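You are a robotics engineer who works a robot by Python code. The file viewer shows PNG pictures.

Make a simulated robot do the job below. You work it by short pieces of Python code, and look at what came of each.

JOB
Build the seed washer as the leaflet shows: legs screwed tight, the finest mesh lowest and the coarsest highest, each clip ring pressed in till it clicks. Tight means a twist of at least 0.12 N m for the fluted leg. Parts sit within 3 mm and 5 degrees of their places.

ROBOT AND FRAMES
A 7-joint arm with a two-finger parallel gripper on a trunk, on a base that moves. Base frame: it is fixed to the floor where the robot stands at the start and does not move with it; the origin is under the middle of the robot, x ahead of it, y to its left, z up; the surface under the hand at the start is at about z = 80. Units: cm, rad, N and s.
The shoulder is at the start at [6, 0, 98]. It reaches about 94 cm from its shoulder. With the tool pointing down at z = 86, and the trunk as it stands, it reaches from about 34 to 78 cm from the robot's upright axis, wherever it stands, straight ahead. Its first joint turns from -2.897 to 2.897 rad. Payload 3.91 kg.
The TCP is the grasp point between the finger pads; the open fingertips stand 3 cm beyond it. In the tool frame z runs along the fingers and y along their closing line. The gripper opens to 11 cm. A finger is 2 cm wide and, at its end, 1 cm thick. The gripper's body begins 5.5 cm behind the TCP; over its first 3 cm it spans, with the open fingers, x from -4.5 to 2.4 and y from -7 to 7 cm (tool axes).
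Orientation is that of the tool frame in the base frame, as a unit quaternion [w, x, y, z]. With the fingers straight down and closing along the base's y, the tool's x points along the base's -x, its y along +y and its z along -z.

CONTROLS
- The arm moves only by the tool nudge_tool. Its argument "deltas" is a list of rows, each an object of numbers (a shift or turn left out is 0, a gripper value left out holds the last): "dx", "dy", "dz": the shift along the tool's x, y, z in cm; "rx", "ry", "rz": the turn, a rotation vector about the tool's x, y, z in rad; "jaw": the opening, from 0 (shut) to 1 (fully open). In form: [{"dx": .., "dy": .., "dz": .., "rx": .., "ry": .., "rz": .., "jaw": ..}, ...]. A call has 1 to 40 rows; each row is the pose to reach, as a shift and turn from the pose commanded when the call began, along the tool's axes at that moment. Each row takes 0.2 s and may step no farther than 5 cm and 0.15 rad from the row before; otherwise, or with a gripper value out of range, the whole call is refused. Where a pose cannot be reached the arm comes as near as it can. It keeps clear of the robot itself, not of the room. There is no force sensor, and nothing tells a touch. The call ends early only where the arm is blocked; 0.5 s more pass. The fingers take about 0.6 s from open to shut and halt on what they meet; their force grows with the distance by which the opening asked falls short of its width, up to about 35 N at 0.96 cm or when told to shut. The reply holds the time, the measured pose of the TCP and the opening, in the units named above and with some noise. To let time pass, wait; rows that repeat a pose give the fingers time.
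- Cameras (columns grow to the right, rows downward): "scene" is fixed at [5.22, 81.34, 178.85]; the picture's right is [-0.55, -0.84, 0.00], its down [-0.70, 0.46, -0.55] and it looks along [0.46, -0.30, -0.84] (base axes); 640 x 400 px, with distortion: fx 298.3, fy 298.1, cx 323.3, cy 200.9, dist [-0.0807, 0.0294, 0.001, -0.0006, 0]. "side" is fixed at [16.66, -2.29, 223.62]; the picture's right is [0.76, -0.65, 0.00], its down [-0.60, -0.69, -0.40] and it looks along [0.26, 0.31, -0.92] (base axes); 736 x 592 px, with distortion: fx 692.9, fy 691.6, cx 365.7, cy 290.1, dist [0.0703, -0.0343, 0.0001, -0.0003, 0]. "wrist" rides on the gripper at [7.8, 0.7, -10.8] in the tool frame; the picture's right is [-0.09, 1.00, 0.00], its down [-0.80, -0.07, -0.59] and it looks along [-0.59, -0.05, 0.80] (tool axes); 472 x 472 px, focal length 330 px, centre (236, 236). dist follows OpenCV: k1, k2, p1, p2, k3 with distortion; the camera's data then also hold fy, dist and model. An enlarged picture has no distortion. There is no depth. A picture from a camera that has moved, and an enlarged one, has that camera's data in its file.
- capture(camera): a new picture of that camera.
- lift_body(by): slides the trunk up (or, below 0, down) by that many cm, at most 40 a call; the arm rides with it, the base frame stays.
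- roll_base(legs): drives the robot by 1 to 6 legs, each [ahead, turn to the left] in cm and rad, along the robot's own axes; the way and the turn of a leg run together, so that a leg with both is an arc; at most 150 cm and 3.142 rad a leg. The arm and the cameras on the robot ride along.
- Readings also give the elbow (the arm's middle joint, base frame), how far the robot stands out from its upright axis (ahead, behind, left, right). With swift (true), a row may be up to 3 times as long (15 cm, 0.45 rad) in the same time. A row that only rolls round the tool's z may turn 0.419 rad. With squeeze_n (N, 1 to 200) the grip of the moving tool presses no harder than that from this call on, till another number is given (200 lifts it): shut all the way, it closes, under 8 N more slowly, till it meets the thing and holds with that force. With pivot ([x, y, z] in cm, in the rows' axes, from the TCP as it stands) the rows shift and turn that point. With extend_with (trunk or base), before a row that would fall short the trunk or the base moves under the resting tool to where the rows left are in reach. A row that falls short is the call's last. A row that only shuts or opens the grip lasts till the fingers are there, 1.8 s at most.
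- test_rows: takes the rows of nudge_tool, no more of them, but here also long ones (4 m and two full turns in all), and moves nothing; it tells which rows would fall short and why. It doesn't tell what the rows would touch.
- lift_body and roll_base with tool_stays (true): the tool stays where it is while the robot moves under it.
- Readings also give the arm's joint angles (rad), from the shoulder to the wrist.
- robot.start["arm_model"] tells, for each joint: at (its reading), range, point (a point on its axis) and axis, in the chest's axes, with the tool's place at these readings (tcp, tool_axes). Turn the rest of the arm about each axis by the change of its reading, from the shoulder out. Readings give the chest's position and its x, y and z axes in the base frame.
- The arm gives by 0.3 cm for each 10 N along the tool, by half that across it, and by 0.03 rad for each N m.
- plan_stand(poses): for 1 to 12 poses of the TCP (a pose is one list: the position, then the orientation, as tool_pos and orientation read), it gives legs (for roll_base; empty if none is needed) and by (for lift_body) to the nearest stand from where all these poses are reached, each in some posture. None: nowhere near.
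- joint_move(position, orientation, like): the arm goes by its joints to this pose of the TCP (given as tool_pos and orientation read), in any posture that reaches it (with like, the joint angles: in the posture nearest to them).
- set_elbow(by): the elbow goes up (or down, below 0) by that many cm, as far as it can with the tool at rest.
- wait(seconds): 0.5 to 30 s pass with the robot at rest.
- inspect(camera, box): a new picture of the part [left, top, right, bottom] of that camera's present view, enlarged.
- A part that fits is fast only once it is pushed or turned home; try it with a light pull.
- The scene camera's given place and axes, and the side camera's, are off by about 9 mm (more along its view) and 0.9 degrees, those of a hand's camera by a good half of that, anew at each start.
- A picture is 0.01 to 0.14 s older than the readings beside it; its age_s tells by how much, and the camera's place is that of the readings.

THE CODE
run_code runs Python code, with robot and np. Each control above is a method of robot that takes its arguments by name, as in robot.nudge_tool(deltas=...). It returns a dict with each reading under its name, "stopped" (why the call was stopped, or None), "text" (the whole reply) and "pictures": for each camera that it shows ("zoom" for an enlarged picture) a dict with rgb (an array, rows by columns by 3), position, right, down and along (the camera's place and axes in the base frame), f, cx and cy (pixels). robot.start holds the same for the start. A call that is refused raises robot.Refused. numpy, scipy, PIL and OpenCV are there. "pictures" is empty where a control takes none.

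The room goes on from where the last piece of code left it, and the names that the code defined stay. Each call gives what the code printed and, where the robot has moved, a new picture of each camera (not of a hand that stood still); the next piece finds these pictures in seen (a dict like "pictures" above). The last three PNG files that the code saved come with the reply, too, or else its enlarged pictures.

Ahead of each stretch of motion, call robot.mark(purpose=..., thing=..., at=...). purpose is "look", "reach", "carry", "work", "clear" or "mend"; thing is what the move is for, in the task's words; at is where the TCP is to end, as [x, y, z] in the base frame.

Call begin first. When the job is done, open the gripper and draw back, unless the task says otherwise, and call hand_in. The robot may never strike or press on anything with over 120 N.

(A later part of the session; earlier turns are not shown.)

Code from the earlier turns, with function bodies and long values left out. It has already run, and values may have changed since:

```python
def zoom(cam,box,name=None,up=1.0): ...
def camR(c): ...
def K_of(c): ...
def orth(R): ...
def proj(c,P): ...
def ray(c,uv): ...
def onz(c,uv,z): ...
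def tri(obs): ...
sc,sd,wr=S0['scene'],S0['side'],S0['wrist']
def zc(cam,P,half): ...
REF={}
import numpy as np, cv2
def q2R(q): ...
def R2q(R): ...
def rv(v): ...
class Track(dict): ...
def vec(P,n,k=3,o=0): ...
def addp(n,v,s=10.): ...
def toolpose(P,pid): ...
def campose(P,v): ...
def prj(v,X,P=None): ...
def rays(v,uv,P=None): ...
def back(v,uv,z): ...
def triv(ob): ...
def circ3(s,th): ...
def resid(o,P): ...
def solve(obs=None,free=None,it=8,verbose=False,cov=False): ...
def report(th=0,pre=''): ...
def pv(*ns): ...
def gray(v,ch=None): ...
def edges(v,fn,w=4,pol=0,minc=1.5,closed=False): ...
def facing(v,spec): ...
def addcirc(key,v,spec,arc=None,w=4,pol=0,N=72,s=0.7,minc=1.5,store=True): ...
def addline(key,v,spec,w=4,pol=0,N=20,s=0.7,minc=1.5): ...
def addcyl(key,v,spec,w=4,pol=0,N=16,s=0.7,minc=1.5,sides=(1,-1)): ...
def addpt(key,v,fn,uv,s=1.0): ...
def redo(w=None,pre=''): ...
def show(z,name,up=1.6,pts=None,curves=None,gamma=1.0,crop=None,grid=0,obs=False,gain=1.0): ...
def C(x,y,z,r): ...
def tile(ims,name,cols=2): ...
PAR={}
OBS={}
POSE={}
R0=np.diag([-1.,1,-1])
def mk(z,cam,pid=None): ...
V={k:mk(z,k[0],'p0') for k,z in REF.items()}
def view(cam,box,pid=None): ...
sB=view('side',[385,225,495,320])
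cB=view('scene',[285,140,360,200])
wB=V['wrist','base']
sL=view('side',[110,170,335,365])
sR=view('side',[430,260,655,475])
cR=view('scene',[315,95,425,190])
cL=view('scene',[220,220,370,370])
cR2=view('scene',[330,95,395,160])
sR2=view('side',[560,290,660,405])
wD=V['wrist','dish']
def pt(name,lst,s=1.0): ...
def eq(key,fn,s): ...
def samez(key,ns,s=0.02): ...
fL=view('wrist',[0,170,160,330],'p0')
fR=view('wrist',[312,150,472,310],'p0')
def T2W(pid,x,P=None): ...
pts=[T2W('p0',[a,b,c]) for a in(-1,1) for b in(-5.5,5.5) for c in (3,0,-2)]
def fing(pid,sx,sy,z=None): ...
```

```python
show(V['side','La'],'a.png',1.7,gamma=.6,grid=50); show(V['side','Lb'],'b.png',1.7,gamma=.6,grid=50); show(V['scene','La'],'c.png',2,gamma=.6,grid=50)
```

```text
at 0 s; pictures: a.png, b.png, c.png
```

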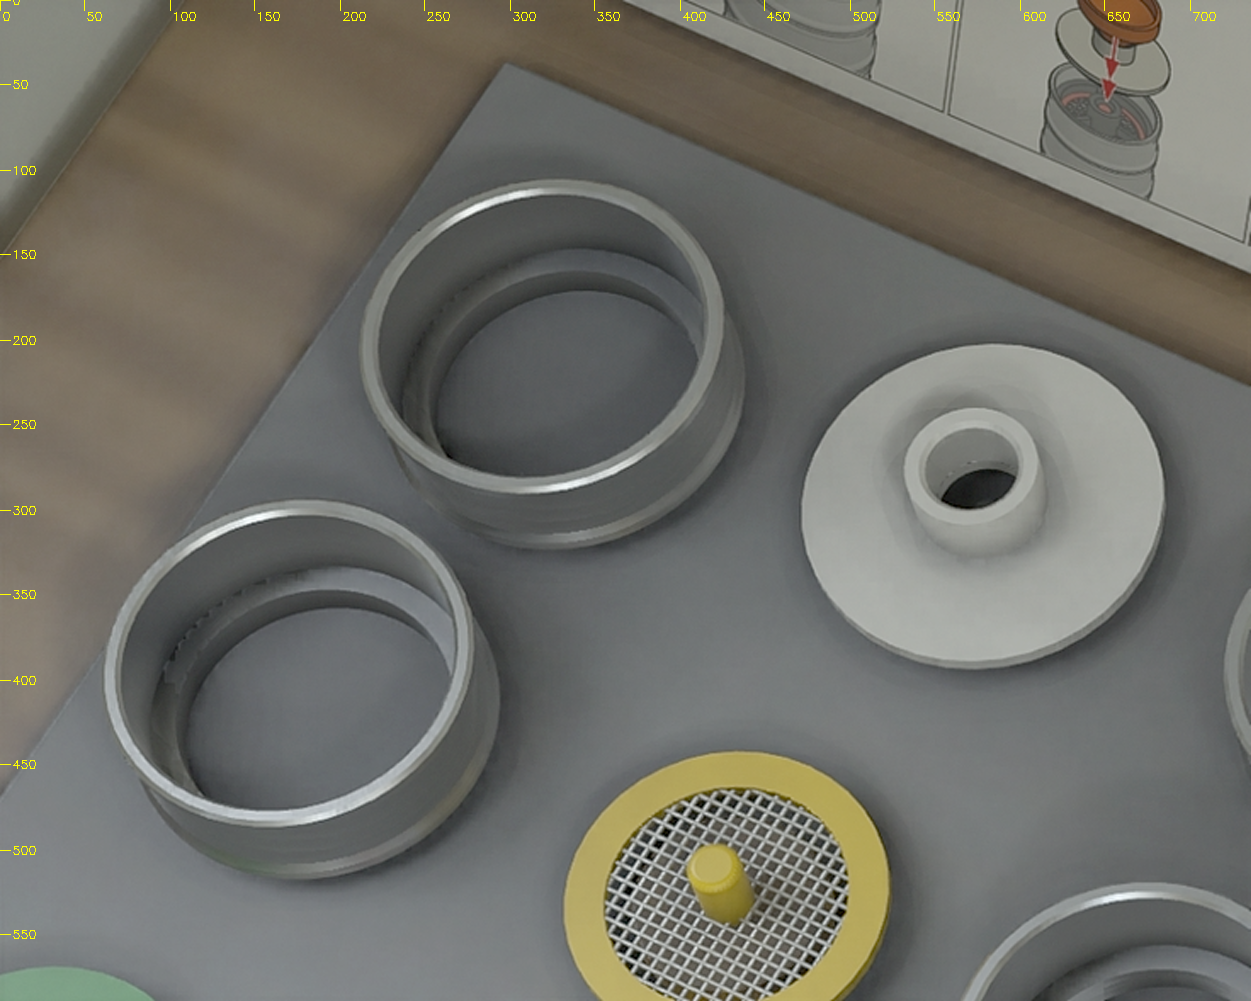

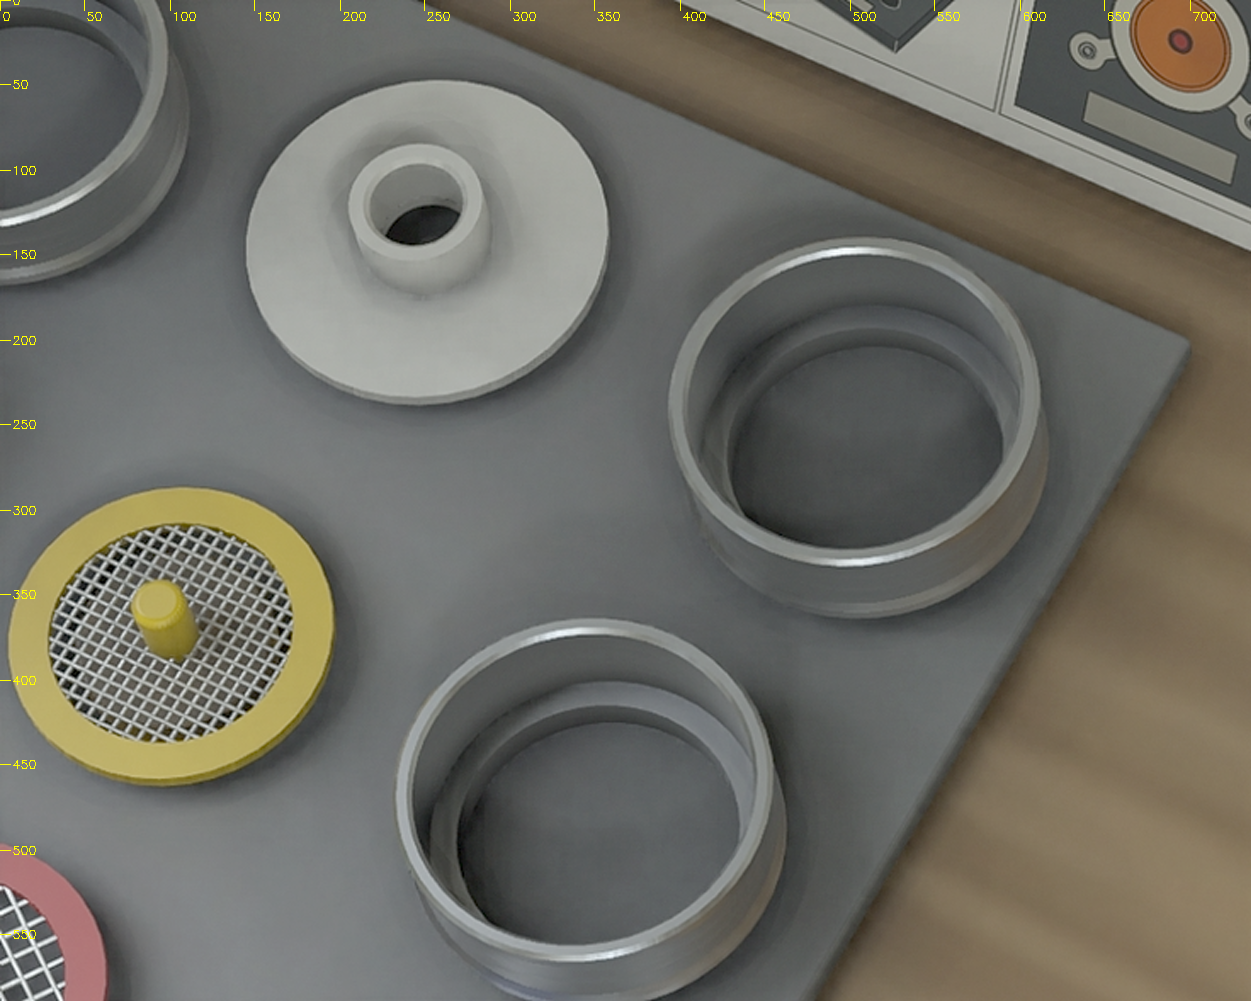

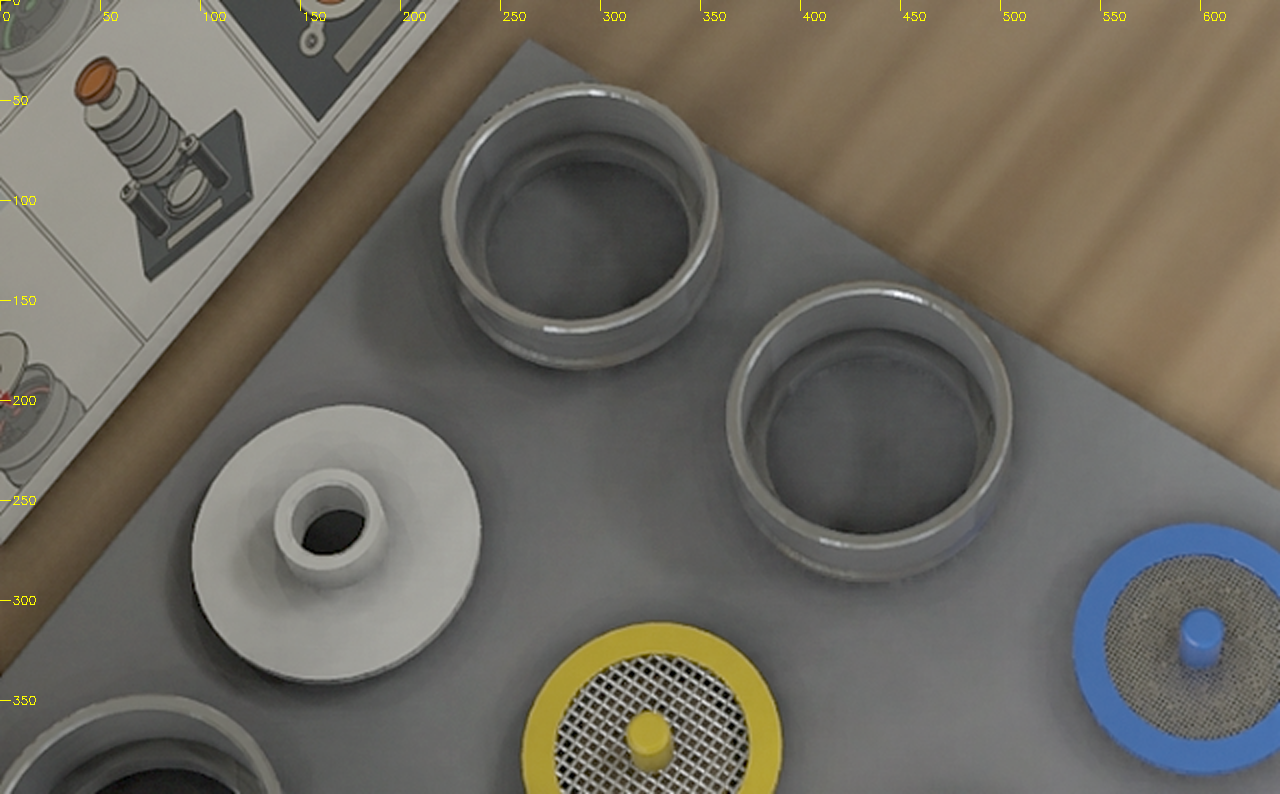

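```python
show(view('side',[316,108,356,156]),'a.png',1.6,gamma=.6); show(view('side',[184,88,224,138]),'b.png',1.6,gamma=.6); show(view('side',[244,150,310,210]),'c.png',1.6,gamma=.6)
```

```text
at 0 s; pictures: a.png, b.png, c.png
```

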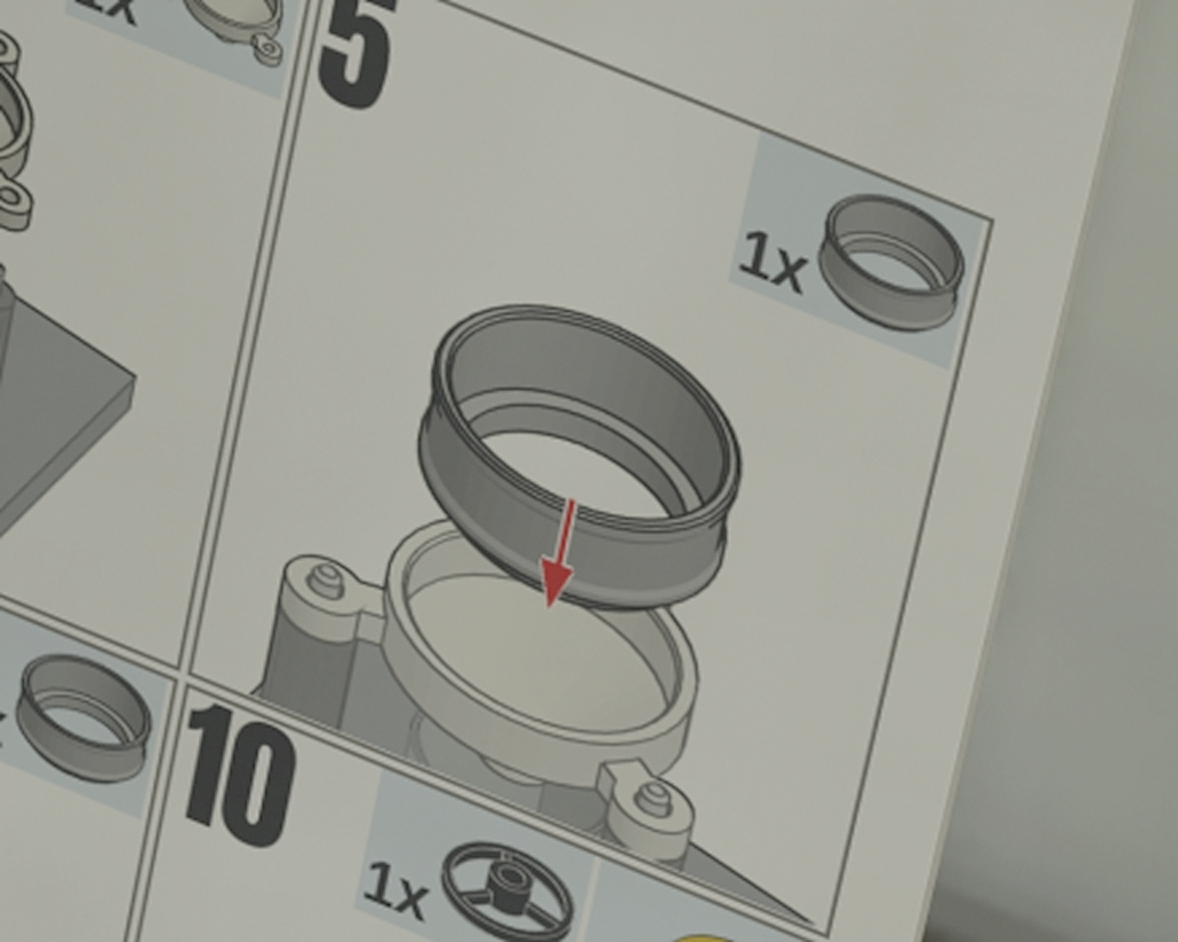

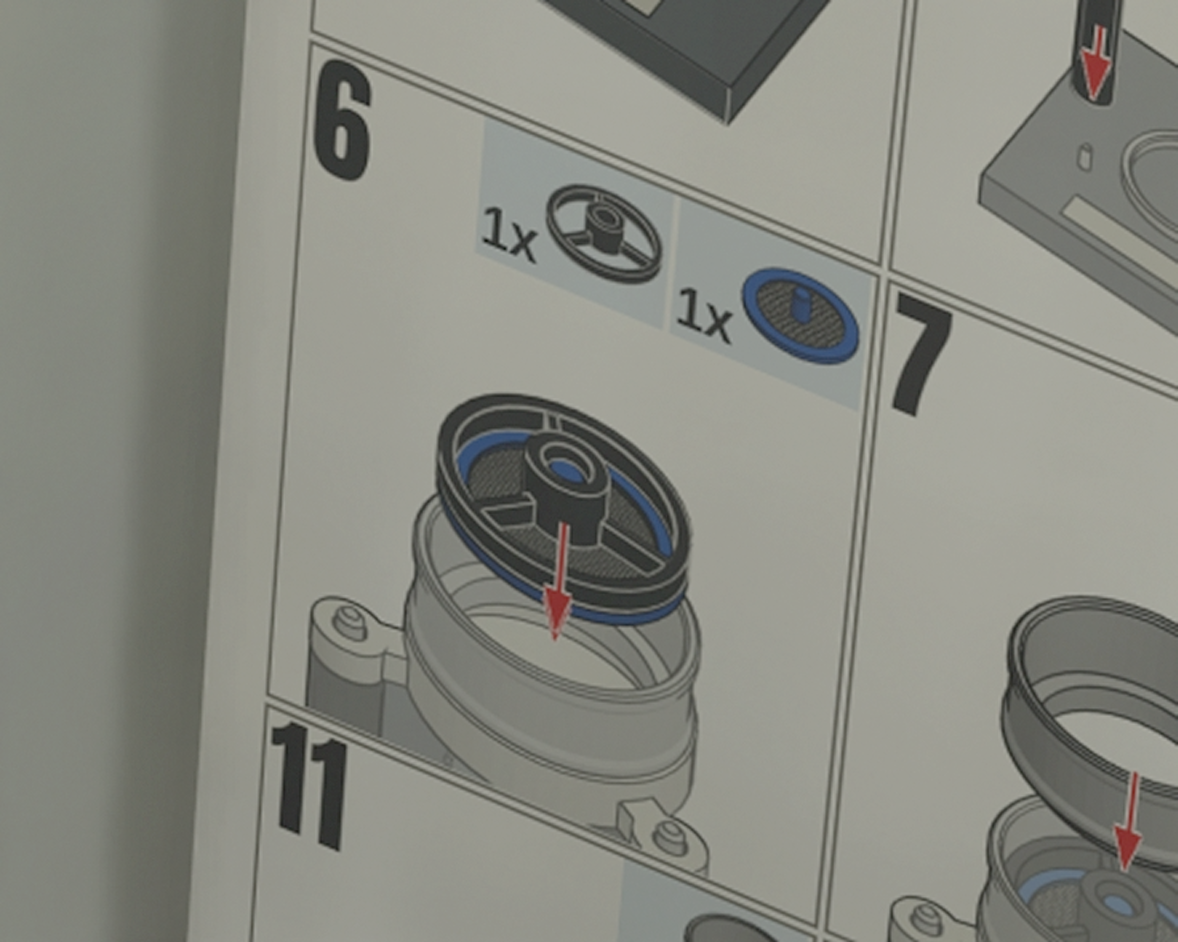

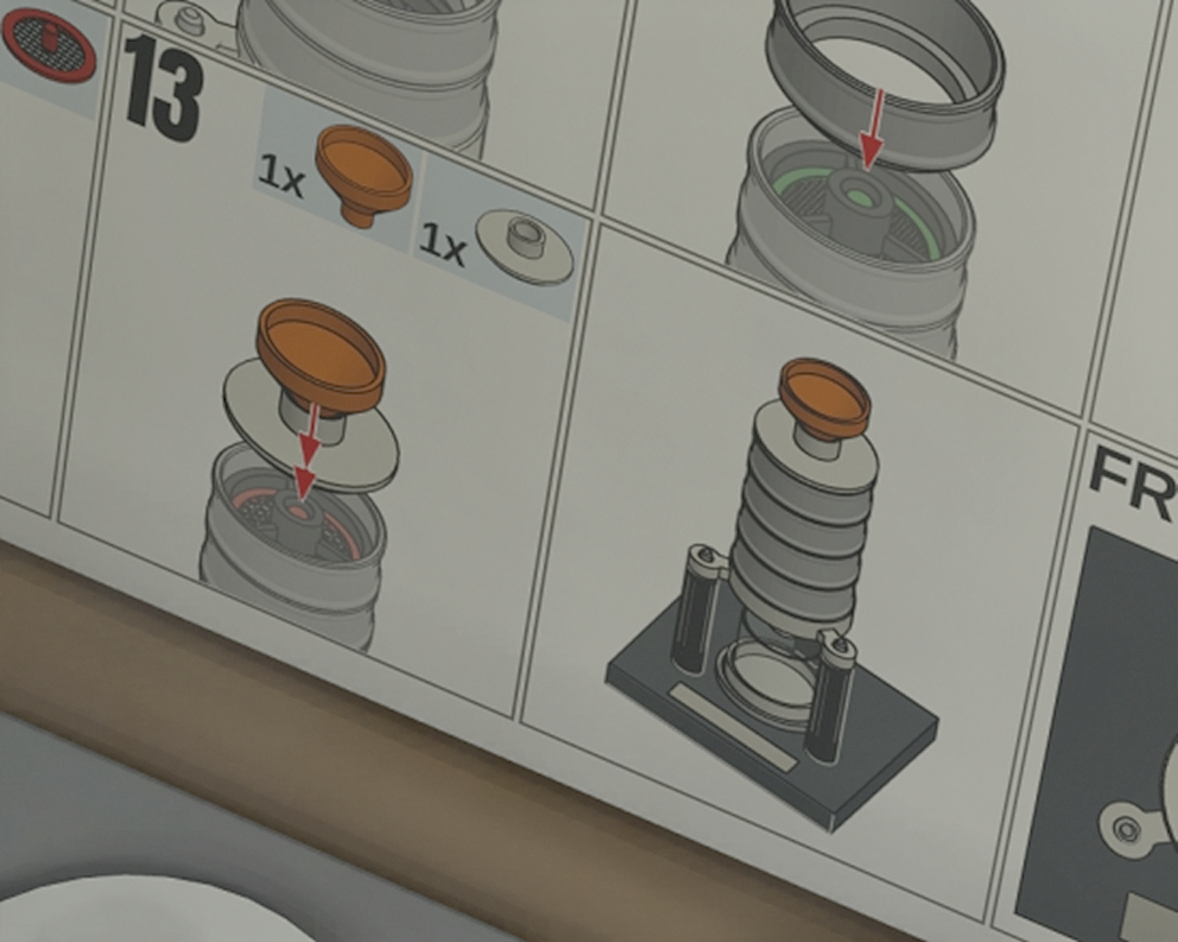

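```python
def t2(*lst): return triv([(v,(np.array(uv)+.5)/up) for v,uv,up in lst])
def rad(v,uv,up,c): 
    X=back(v,(np.array(uv,float)+.5)/up,c[2]); return np.linalg.norm(X[:,:2]-np.array(c[:2]),axis=1)
ini={'r1':t2((V['side','Lb'],(854,403),1.7),(V['scene','La'],(580,210),2)),'r2':t2((V['side','Lb'],(584,790),1.7),(V['scene','La'],(868,416),2)),
'r3':t2((V['side','La'],(542,337),1.7),(cL,(413,384),2)),'r4':t2((V['side','La'],(289,663),1.7),(cL,(528,483),2)),
'lid':t2((V['side','Lb'],(427,238),1.7),(V['scene','La'],(336,542),2)),
'yellow':t2((V['side','Lb'],(171,633),1.7),(cL,(637,345),2)),'blue':t2((sL,(658,729),1.6),(cL,(874,301),2)),'red':t2((sL,(470,603),1.6),(cL,(762,429),2)),'green':t2((sL,(253,537),1.6),(cL,(683,601),2)),
'dish':t2((sR,(266,562),1.6),(cR,(762,631),2),(wD,(392,390),2)),'hop':t2((sR,(528,210),1.6),(cR2,(473,542),2)),'fun':t2((sR2,(403,183),1.6),(cR2,(522,315),2)),'bea':t2((sR2,(390,756),1.6),(cR2,(917,385),2)),
'ring':t2((sB,(600,461),1.6),(cB,(627,419),2)),'c1':t2((sR,(363,397),1.6),(cR,(598,548),2),(wD,(575,706),2)),
'legt':t2((sR2,(684,584),1.6),(cR2,(851,193),2)),'legb':t2((sR2,(575,684),1.6),(cR2,(817,364),2))}
for k,a in ini.items(): print(k,a)
print('sv',rad(V['side','Lb'],[(668,410),(860,237),(1040,400),(686,410),(860,255)],1.7,ini['r1'][0]))
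print('lid',rad(V['side','Lb'],[(246,245),(440,80),(609,235)],1.7,ini['lid'][0]),rad(V['side','Lb'],[(348,205),(483,200),(370,205)],1.7,vec(PAR,'lidt')))
print('mesh',rad(V['side','Lb'],[(9,640),(185,487),(333,625),(48,640)],1.7,ini['yellow'][0]),rad(V['side','Lb'],[(131,603),(185,600)],1.7,vec(PAR,'kyellow')))
print('dish',rad(wD,[(226,385),(559,390),(400,525),(243,385)],2,ini['dish'][0]))
print('hop',rad(sR,[(441,205),(615,215),(528,133),(453,205)],1.6,ini['hop'][0]),rad(sR2,[(105,335),(80,333)],1.6,vec(PAR,'ear3')))
print('fun',rad(sR2,[(290,180),(521,190),(400,77)],1.6,ini['fun'][0]))
print('bea',rad(sR2,[(273,750),(508,760),(385,650)],1.6,ini['bea'][0]))
print('ring',rad(sB,[(427,450),(773,465),(443,450)],1.6,ini['ring'][0]))
print('clip',rad(wD,[(415,706),(735,703),(575,823),(437,706)],2,ini['c1'][0]),rad(wD,[(522,741),(630,741),(541,741)],2,vec(PAR,'hub1')))
print('leg',rad(sR2,[(727,592),(680,544)],1.6,ini['legt'][0]))
```

```text
r1 (array([50.671, 65.619, 83.687]), array([0.011, 0.011]))
r2 (array([40.4  , 61.997, 83.667]), array([0.001, 0.001]))
r3 (array([40.93 , 84.963, 84.036]), array([0.037, 0.037]))
r4 (array([31.838, 81.869, 83.902]), array([0.014, 0.014]))
lid (array([46.45 , 76.395, 81.499]), array([0.002, 0.002]))
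yellow (array([36.098, 71.962, 81.691]), array([0.005, 0.005]))
blue (array([30.017, 57.568, 81.708]), array([0.058, 0.058]))
red (array([27.184, 68.185, 81.786]), array([0.014, 0.014]))
green (array([21.485, 77.488, 81.793]), array([0.001, 0.001]))
dish (array([57.402, 14.02 , 82.092]), array([0.107, 0.08 , 0.034]))
hop (array([78.476, 18.087, 85.192]), array([0.071, 0.071]))
fun (array([87.066,  9.291, 85.459]), array([0.006, 0.006]))
bea (array([75.379, -0.846, 85.619]), array([0.043, 0.043]))
ring (array([71.575, 37.246, 82.293]), array([0.004, 0.004]))
c1 (array([67.036, 17.036, 81.3  ]), array([0.048, 0.048, 0.002]))
legt (array([82.46 , -2.649, 89.136]), array([0.05, 0.05]))
legb (array([82.432, -2.654, 80.63 ]), array([0.085, 0.085]))
sv [4.125 4.216 4.138 3.726 3.755]
lid [4.123 4.153 4.153] [1.475 1.572 0.98 ]
mesh [3.59  3.645 3.598 2.724] [0.568 0.624]
dish [3.336 3.296 3.452 2.998]
hop [4.195 4.254 4.185 3.612] [1.111 0.472]
fun [2.911 3.035 2.998]
bea [2.908 2.888 2.699]
ring [3.909 3.906 3.548]
clip [3.599 3.593 3.754 3.103] [1.151 1.239 0.73 ]
leg [1.062 1.075]
at 0 s; pictures: none, as the robot has not moved
```

```python
def setp(n,v,s=1.): addp(n,v,s)
for k in ['r1','r2','r3','r4','lid','yellow','blue','red','green','dish','hop','fun','bea','ring']: setp(k,ini[k][0][:2],5)
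for i in range(1,5): setp(f'c{i}',vec(PAR,f'hub{i}',2),5)
for i in range(1,4): setp(f'leg{i}',vec(PAR,f'pin{i}',2),5)
for n,v in dict(svR=4.15,svZ=83.7,lidR=4.15,lidZ=81.5,lbR=1.5,lbZ=83.3,meR=3.6,meRi=2.72,meZ=81.7,diR=3.33,diRi=3.0,diZ=82.1,hoR=4.2,hoZ=85.2,fuR=2.95,fuZ=85.46,beR=2.85,beZ=85.6,riR=3.9,riZ=82.3,clR=3.6,clZ=81.2,clRi=3.1,hbR=1.2,hbZ=82.45,lgR=1.07,lgZ=89.1,earR=1.1,earZ=84.7).items(): setp(n,v,1)
def cs(n,z,r): return lambda P:((P[n+'.0'],P[n+'.1'],P[z] if isinstance(z,str) else z(P)),P[r] if isinstance(r,str) else r)
def best(cam,X,views=None):
    b=None
    for k,v in V.items():
        if k[0]!=cam or k[1] in('grip','all'): continue
        uv=prj(v,X)[0]; H,W=v['rgb'].shape[:2]; m=min(uv[0],W-uv[0],uv[1],H-uv[1])
        if b is None or m>b[0]: b=(m,v)
    return b[1]
def both(n,z,r,tag='',cams=('side','scene'),**kw):
    for cam in cams:
        sp=cs(n,z,r); addcirc(f'0{n}{tag}@{cam}',best(cam,np.array(sp(PAR)[0])),sp,**kw)
far=(95,265)
for n in ['r1','r2','r3','r4']: both(n,'svZ','svR',arc=far,w=4)
both('lid','lidZ','lidR',arc=far,pol=-1); both('lid','lbZ','lbR','b',arc=far,pol=-1,w=3)
for n in ['yellow','blue','red','green']: both(n,'meZ','meR',arc=far); both(n,'meZ','meRi','i',arc=(-80,80),w=3)
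both('dish','diZ','diR',arc=far,pol=-1); addcirc('0dish@w',wD,cs('dish','diZ','diR'),arc=far,pol=-1)
both('hop','hoZ','hoR',arc=[(110,160),(200,250)],pol=-1); both('fun','fuZ','fuR',arc=far); both('bea','beZ','beR',arc=far,w=4,minc=.7)
both('ring','riZ','riR',pol=-1); addcirc('0ring@w',wB,cs('ring','riZ','riR'),arc=(-100,100),pol=-1)
for i in range(1,5): both(f'c{i}','clZ','clR',arc=far,pol=1); both(f'c{i}','hbZ','hbR','h',arc=(120,240),pol=1,w=3)
for i in (1,2,3): addcirc(f'0c{i}@w',V['wrist','clips'] if i>1 else wD,cs(f'c{i}','clZ','clR'),arc=far,pol=1)
for i in range(1,4): both(f'ear{i}','earZ','earR',arc=(120,240),pol=-1,w=3)
for it in range(3):
    solve(it=5); redo(3,'0')
solve()
report(.7)
pv('side','scene','he','mR1',*'svR svZ lidR lidZ lbR lbZ meR meRi meZ diR diZ hoR hoZ fuR fuZ beR beZ riR riZ clR clZ hbR hbZ earR earZ r1 r2 r3 r4 lid blue green yellow red dish hop fun bea ring c1 c2 c3 c4 stB stL stR pin1 pin2 pin3 lab1 kblue'.split())
tile([show(V['side',k],None,1.1,obs=True,gamma=.7) for k in ['La','Lb','Lc','Ld']],'a.png'); tile([show(V['side',k],None,1.1,obs=True,gamma=.7) for k in ['Ra','Rb','Rc','Rd']],'b.png');tile([show(V['scene',k],None,1.3,obs=True,gamma=.7) for k in ['Ra','Rb','La','Lb','Lc','Ld']],'c.png')
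```

```text
stL@side pt 2 1.04
stL@wristp0 pt 2 1.08
mL1@scene pt 2 0.99
mR2@scene pt 2 0.91
0yellowi@side cur 33 1.54
0yellowi@scene cur 33 1.07
0bluei@side cur 33 0.79
0redi@side cur 32 0.9
0greeni@side cur 32 1.98
0greeni@scene cur 33 1.01
0c2h@scene cur 7 6.4
0c4h@scene cur 3 3.91
side [-0.297  0.442 -0.518 -0.006 -0.003  0.001] +- [0.214 0.242 0.482 0.002 0.001 0.002]
scene [0.023 0.385 0.426 0.014 0.013 0.006] +- [0.22  0.294 0.308 0.001 0.002 0.002]
he [-0.359 -0.3    0.878  0.001 -0.008 -0.005] +- [0.042 0.032 0.073 0.002 0.002 0.001]
mR1 [52.121 15.896 80.406] +- [0.133 0.091 0.198]
svR [4.078] +- [0.02]
svZ [83.876] +- [0.165]
lidR [4.114] +- [0.025]
lidZ [81.561] +- [0.177]
lbR [1.501] +- [0.017]
lbZ [83.179] +- [0.171]
meR [3.591] +- [0.017]
meRi [2.694] +- [0.013]
meZ [81.791] +- [0.172]
diR [3.314] +- [0.018]
diZ [82.17] +- [0.168]
hoR [4.217] +- [0.029]
hoZ [85.276] +- [0.166]
fuR [2.962] +- [0.02]
fuZ [85.497] +- [0.169]
beR [2.531] +- [0.039]
beZ [85.758] +- [0.165]
riR [3.913] +- [0.018]
riZ [82.374] +- [0.17]
clR [3.614] +- [0.017]
clZ [81.354] +- [0.172]
hbR [1.183] +- [0.026]
hbZ [82.433] +- [0.181]
earR [1.116] +- [0.019]
earZ [84.66] +- [0.164]
r1 [50.688 65.575] +- [0.144 0.207]
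r2 [40.401 61.903] +- [0.119 0.19 ]
r3 [40.994 85.034] +- [0.155 0.286]
r4 [31.875 81.844] +- [0.144 0.273]
lid [46.467 76.327] +- [0.149 0.25 ]
blue [30.073 57.491] +- [0.107 0.174]
green [21.524 77.416] +- [0.144 0.257]
yellow [36.133 71.88 ] +- [0.13  0.232]
red [27.272 68.158] +- [0.124 0.217]
dish [57.468 13.943] +- [0.134 0.086]
hop [78.465 18.042] +- [0.212 0.109]
fun [87.186  9.228] +- [0.248 0.131]
bea [75.652 -1.009] +- [0.207 0.142]
ring [71.6  37.22] +- [0.189 0.121]
c1 [67.109 16.97 ] +- [0.168 0.095]
c2 [71.44   6.054] +- [0.188 0.118]
c3 [62.409  4.549] +- [0.152 0.113]
c4 [66.014 -4.297] +- [0.17  0.142]
stB [76.486 40.455 82.927] +- [0.213 0.139 0.173]
stL [66.423 39.847 82.925] +- [0.173 0.126 0.173]
stR [71.943 31.423 82.925] +- [0.192 0.112 0.173]
pin1 [91.709  1.373 90.534] +- [0.273 0.155 0.164]
pin2 [87.09  -0.637 90.535] +- [0.254 0.154 0.164]
pin3 [82.477 -2.623 90.534] +- [0.236 0.154 0.164]
lab1 [64.74  38.135 81.816] +- [0.164 0.118 0.17 ]
kblue [30.074 57.545 83.153] +- [0.126 0.195 0.277]
at 0 s; pictures: a.png, b.png, c.png
```

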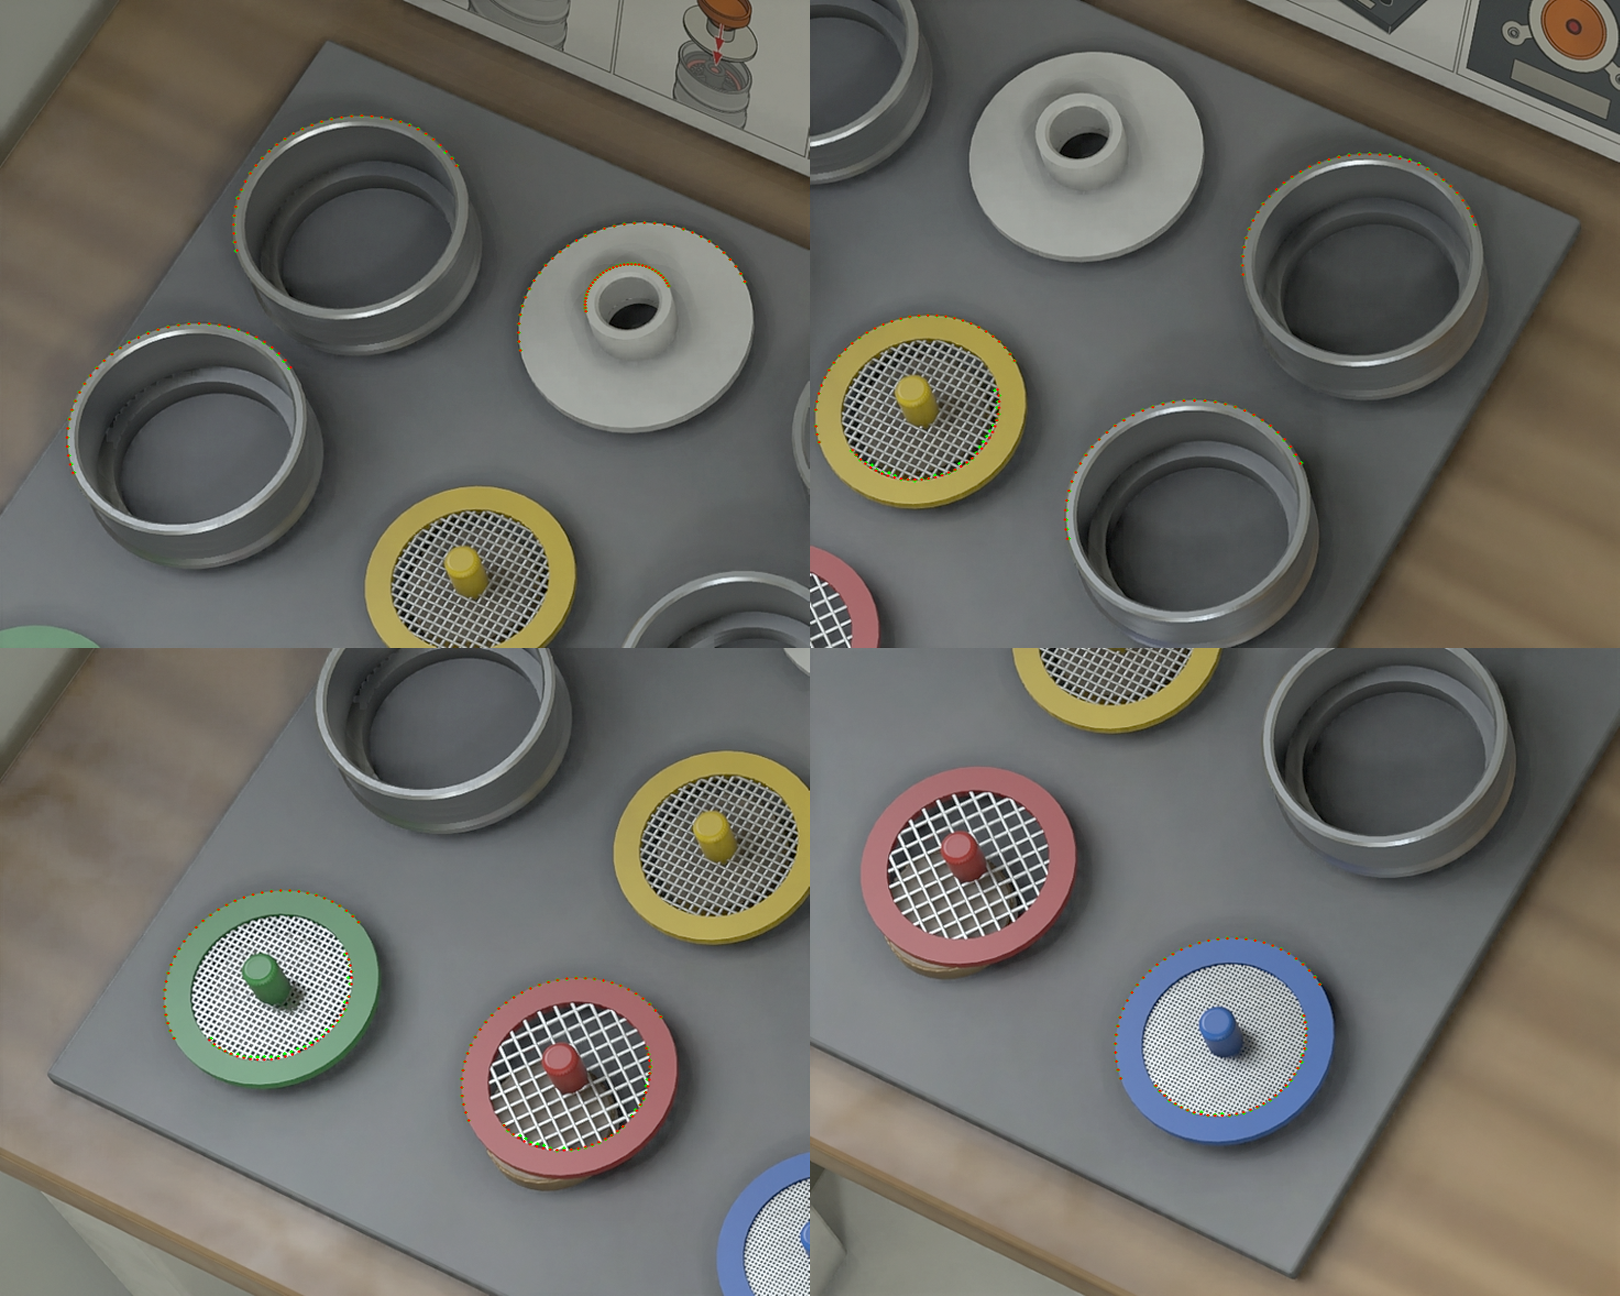

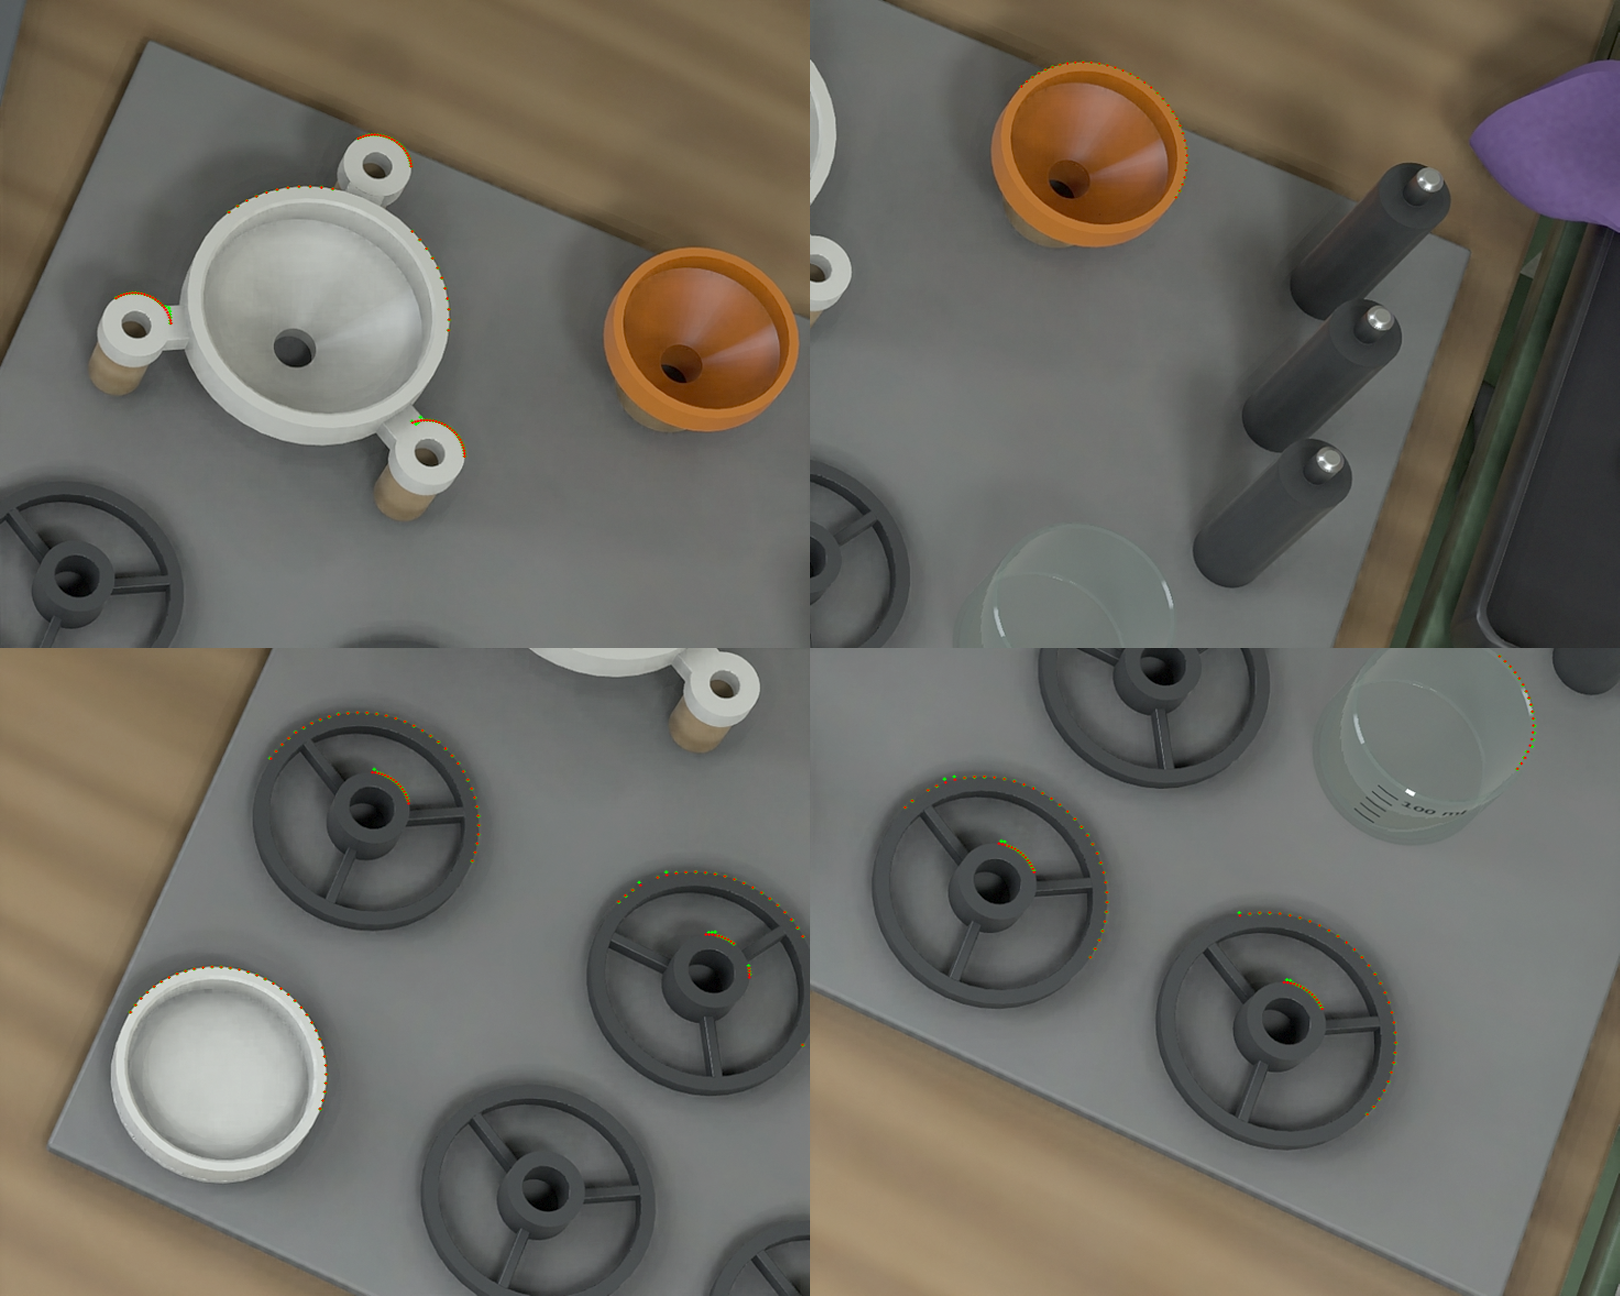

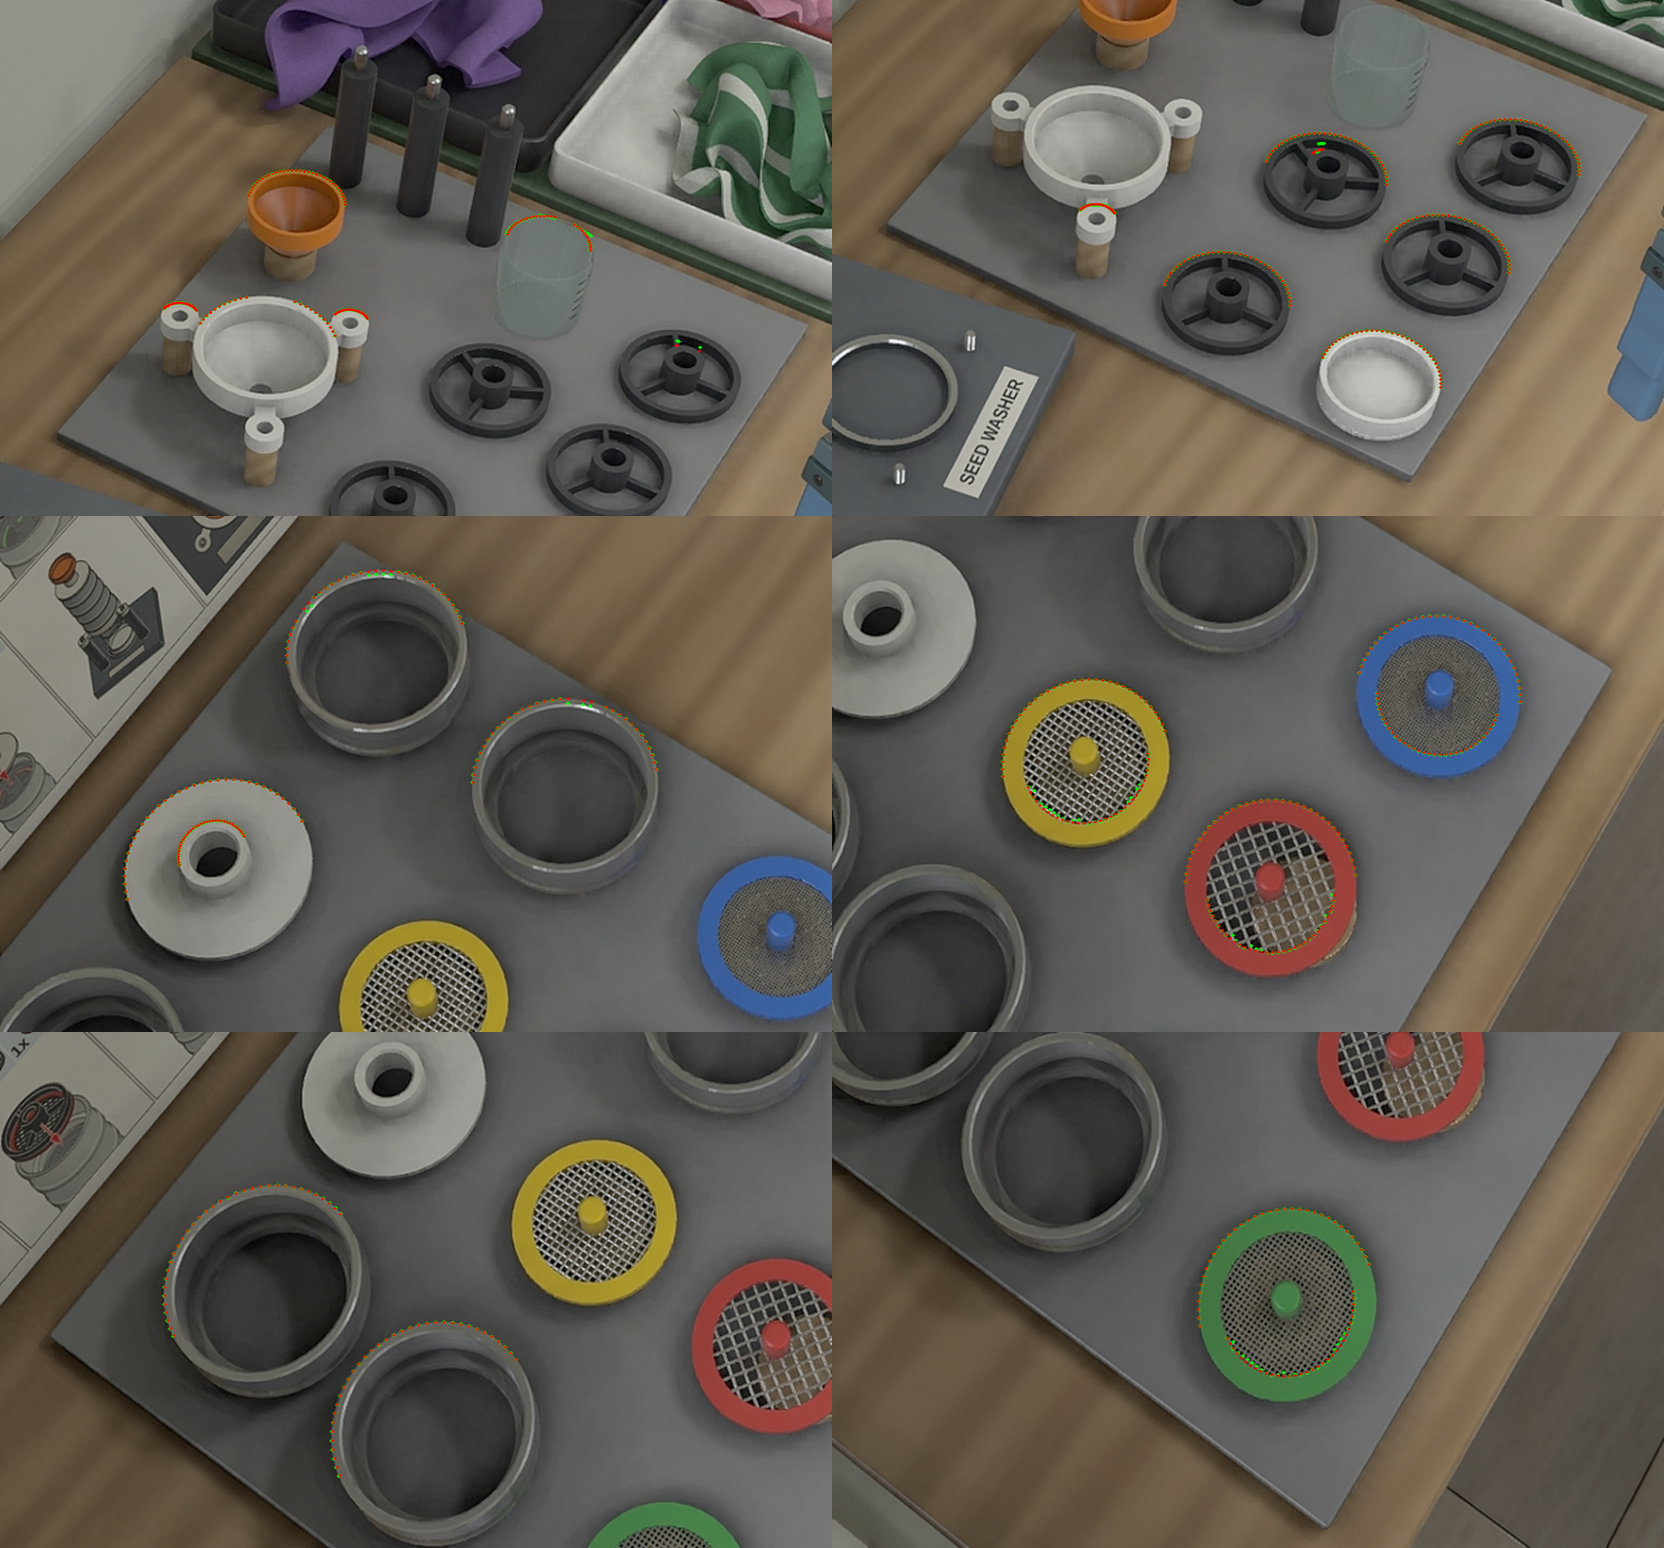

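```python
for k in ['0c2h@scene','0c4h@scene','0c1h@scene','0c3h@scene','0bea@side','0bea@scene']: OBS.pop(k,None)
cA=view('scene',[290,140,640,400]); sA=view('side',[80,280,600,592])
print('chest FL',t2((cA,(622,350),2),(sA,(474,718),1.6)))
for z in (68,72,76): print(z,back(cA,np.array([(622,350),(808,216),(830,553)])/2,z))
for z in (0,10,20,25,30): print('base',z,back(cA,np.array([(485,445),(690,692),(470,475),(655,700)])/2,z)[:,:2].round(1).tolist())
E=back(sA,np.array([(5,257),(1133,806)])/1.6,80); print('edge',E)
ev=(E[0]-E[1])[:2]; ev/=np.linalg.norm(ev); eu=np.array([ev[1],-ev[0]]); print(eu,np.arctan2(eu[1],eu[0]))
UV=lambda X:np.c_[np.atleast_2d(X)[:,:2]@eu,np.atleast_2d(X)[:,:2]@ev]
print(UV(E))
print('leg feet',UV(back(sA,np.array([(249,475),(964,836),(935,820)])/1.6,0)))
for z in(10,15,20,25): print('shelf',z,UV(back(sA,np.array([(215,427),(940,795),(400,520)])/1.6,z)).tolist())
for n in 'r1 r2 r3 r4 lid blue green yellow red dish hop fun bea ring c1 c2 c3 c4 stB stL stR pin1 pin2 pin3'.split(): print(n,UV(vec(PAR,n,2))[0])
AM=robot.start['arm_model']
print(robot.test_rows(deltas=[dict(dx=-45,dy=-18,dz=20)])['text'])
```

```text
chest FL (array([16.422, 21.75 , 79.871]), array([0.057, 0.057]))
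68 [[ 17.911  14.599  68.   ]
 [ 17.577 -25.456  68.   ]
 [-14.8    13.102  68.   ]]
72 [[ 17.456  17.012  72.   ]
 [ 17.134 -21.603  72.   ]
 [-14.079  15.569  72.   ]]
76 [[ 17.001  19.425  76.   ]
 [ 16.69  -17.751  76.   ]
 [-13.359  18.035  76.   ]]
base 0 [[26.6, 13.3], [-27.8, 12.4], [23.6, 20.0], [-25.1, 18.6]]
base 10 [[25.4, 17.1], [-25.9, 16.3], [22.6, 23.4], [-23.4, 22.1]]
base 20 [[24.2, 20.9], [-24.1, 20.1], [21.6, 26.9], [-21.7, 25.6]]
base 25 [[23.6, 22.8], [-23.2, 22.1], [21.1, 28.6], [-20.9, 27.4]]
base 30 [[23.0, 24.7], [-22.3, 24.0], [20.5, 30.3], [-20.0, 29.2]]
edge [[  8.442  86.479  80.   ]
 [ 54.63  -20.654  80.   ]]
[0.918 0.396] 0.4070538473471511
[[ 41.989  76.07 ]
 [ 41.989 -40.594]]
leg feet [[ 44.506  71.245]
 [ 44.073 -39.87 ]
 [ 44.248 -35.674]]
shelf 10 [[46.96977507890235, 75.62904930420939], [45.98825124651369, -33.88796722571133], [46.810934836605334, 45.76349998367451]]
shelf 15 [[46.20311581131334, 73.66273787520866], [45.244621475089325, -33.28468061856333], [46.048002438023545, 44.49792401400384]]
shelf 20 [[45.43645654372433, 71.69642644620797], [44.50099170366496, -32.681394011415335], [45.28507003944175, 43.23234804433316]]
shelf 25 [[44.669797276135334, 69.73011501720727], [43.7573619322406, -32.078107404267335], [44.52213764085996, 41.966772074662494]]
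r1 [72.508 40.149]
r2 [61.608 40.85 ]
r3 [71.31  61.856]
r4 [61.673 62.537]
lid [72.889 51.694]
blue [50.377 40.888]
green [50.414 62.569]
yellow [61.639 51.702]
red [52.028 51.792]
dish [58.292 -9.949]
hop [ 79.197 -14.497]
fun [ 83.715 -26.043]
bea [ 69.071 -30.878]
ring [80.485  5.833]
c1 [ 68.344 -10.986]
c2 [ 67.999 -22.724]
c3 [ 59.111 -20.531]
c4 [ 58.919 -30.081]
stB [86.253  6.868]
stL [76.771 10.294]
stR [78.505  0.373]
pin1 [ 84.759 -35.047]
pin2 [ 79.722 -35.064]
pin3 [ 74.7   -35.062]
would fall short: row 1 (row 1: the arm is stretched; short by 4.9 cm and 0.0 rad; no clear posture reaches the last pose from here; it does with the base 10.0 cm ahead and 0.0 to the left; it does with the tool turned by [0.0, -0.524, 0.0] rad about the base axes; with extend_with the robot looks for a place from which the rows are in reach)
at 0 s; pictures: scene, wrist, side, 066_zoom.png, 067_zoom.png
```

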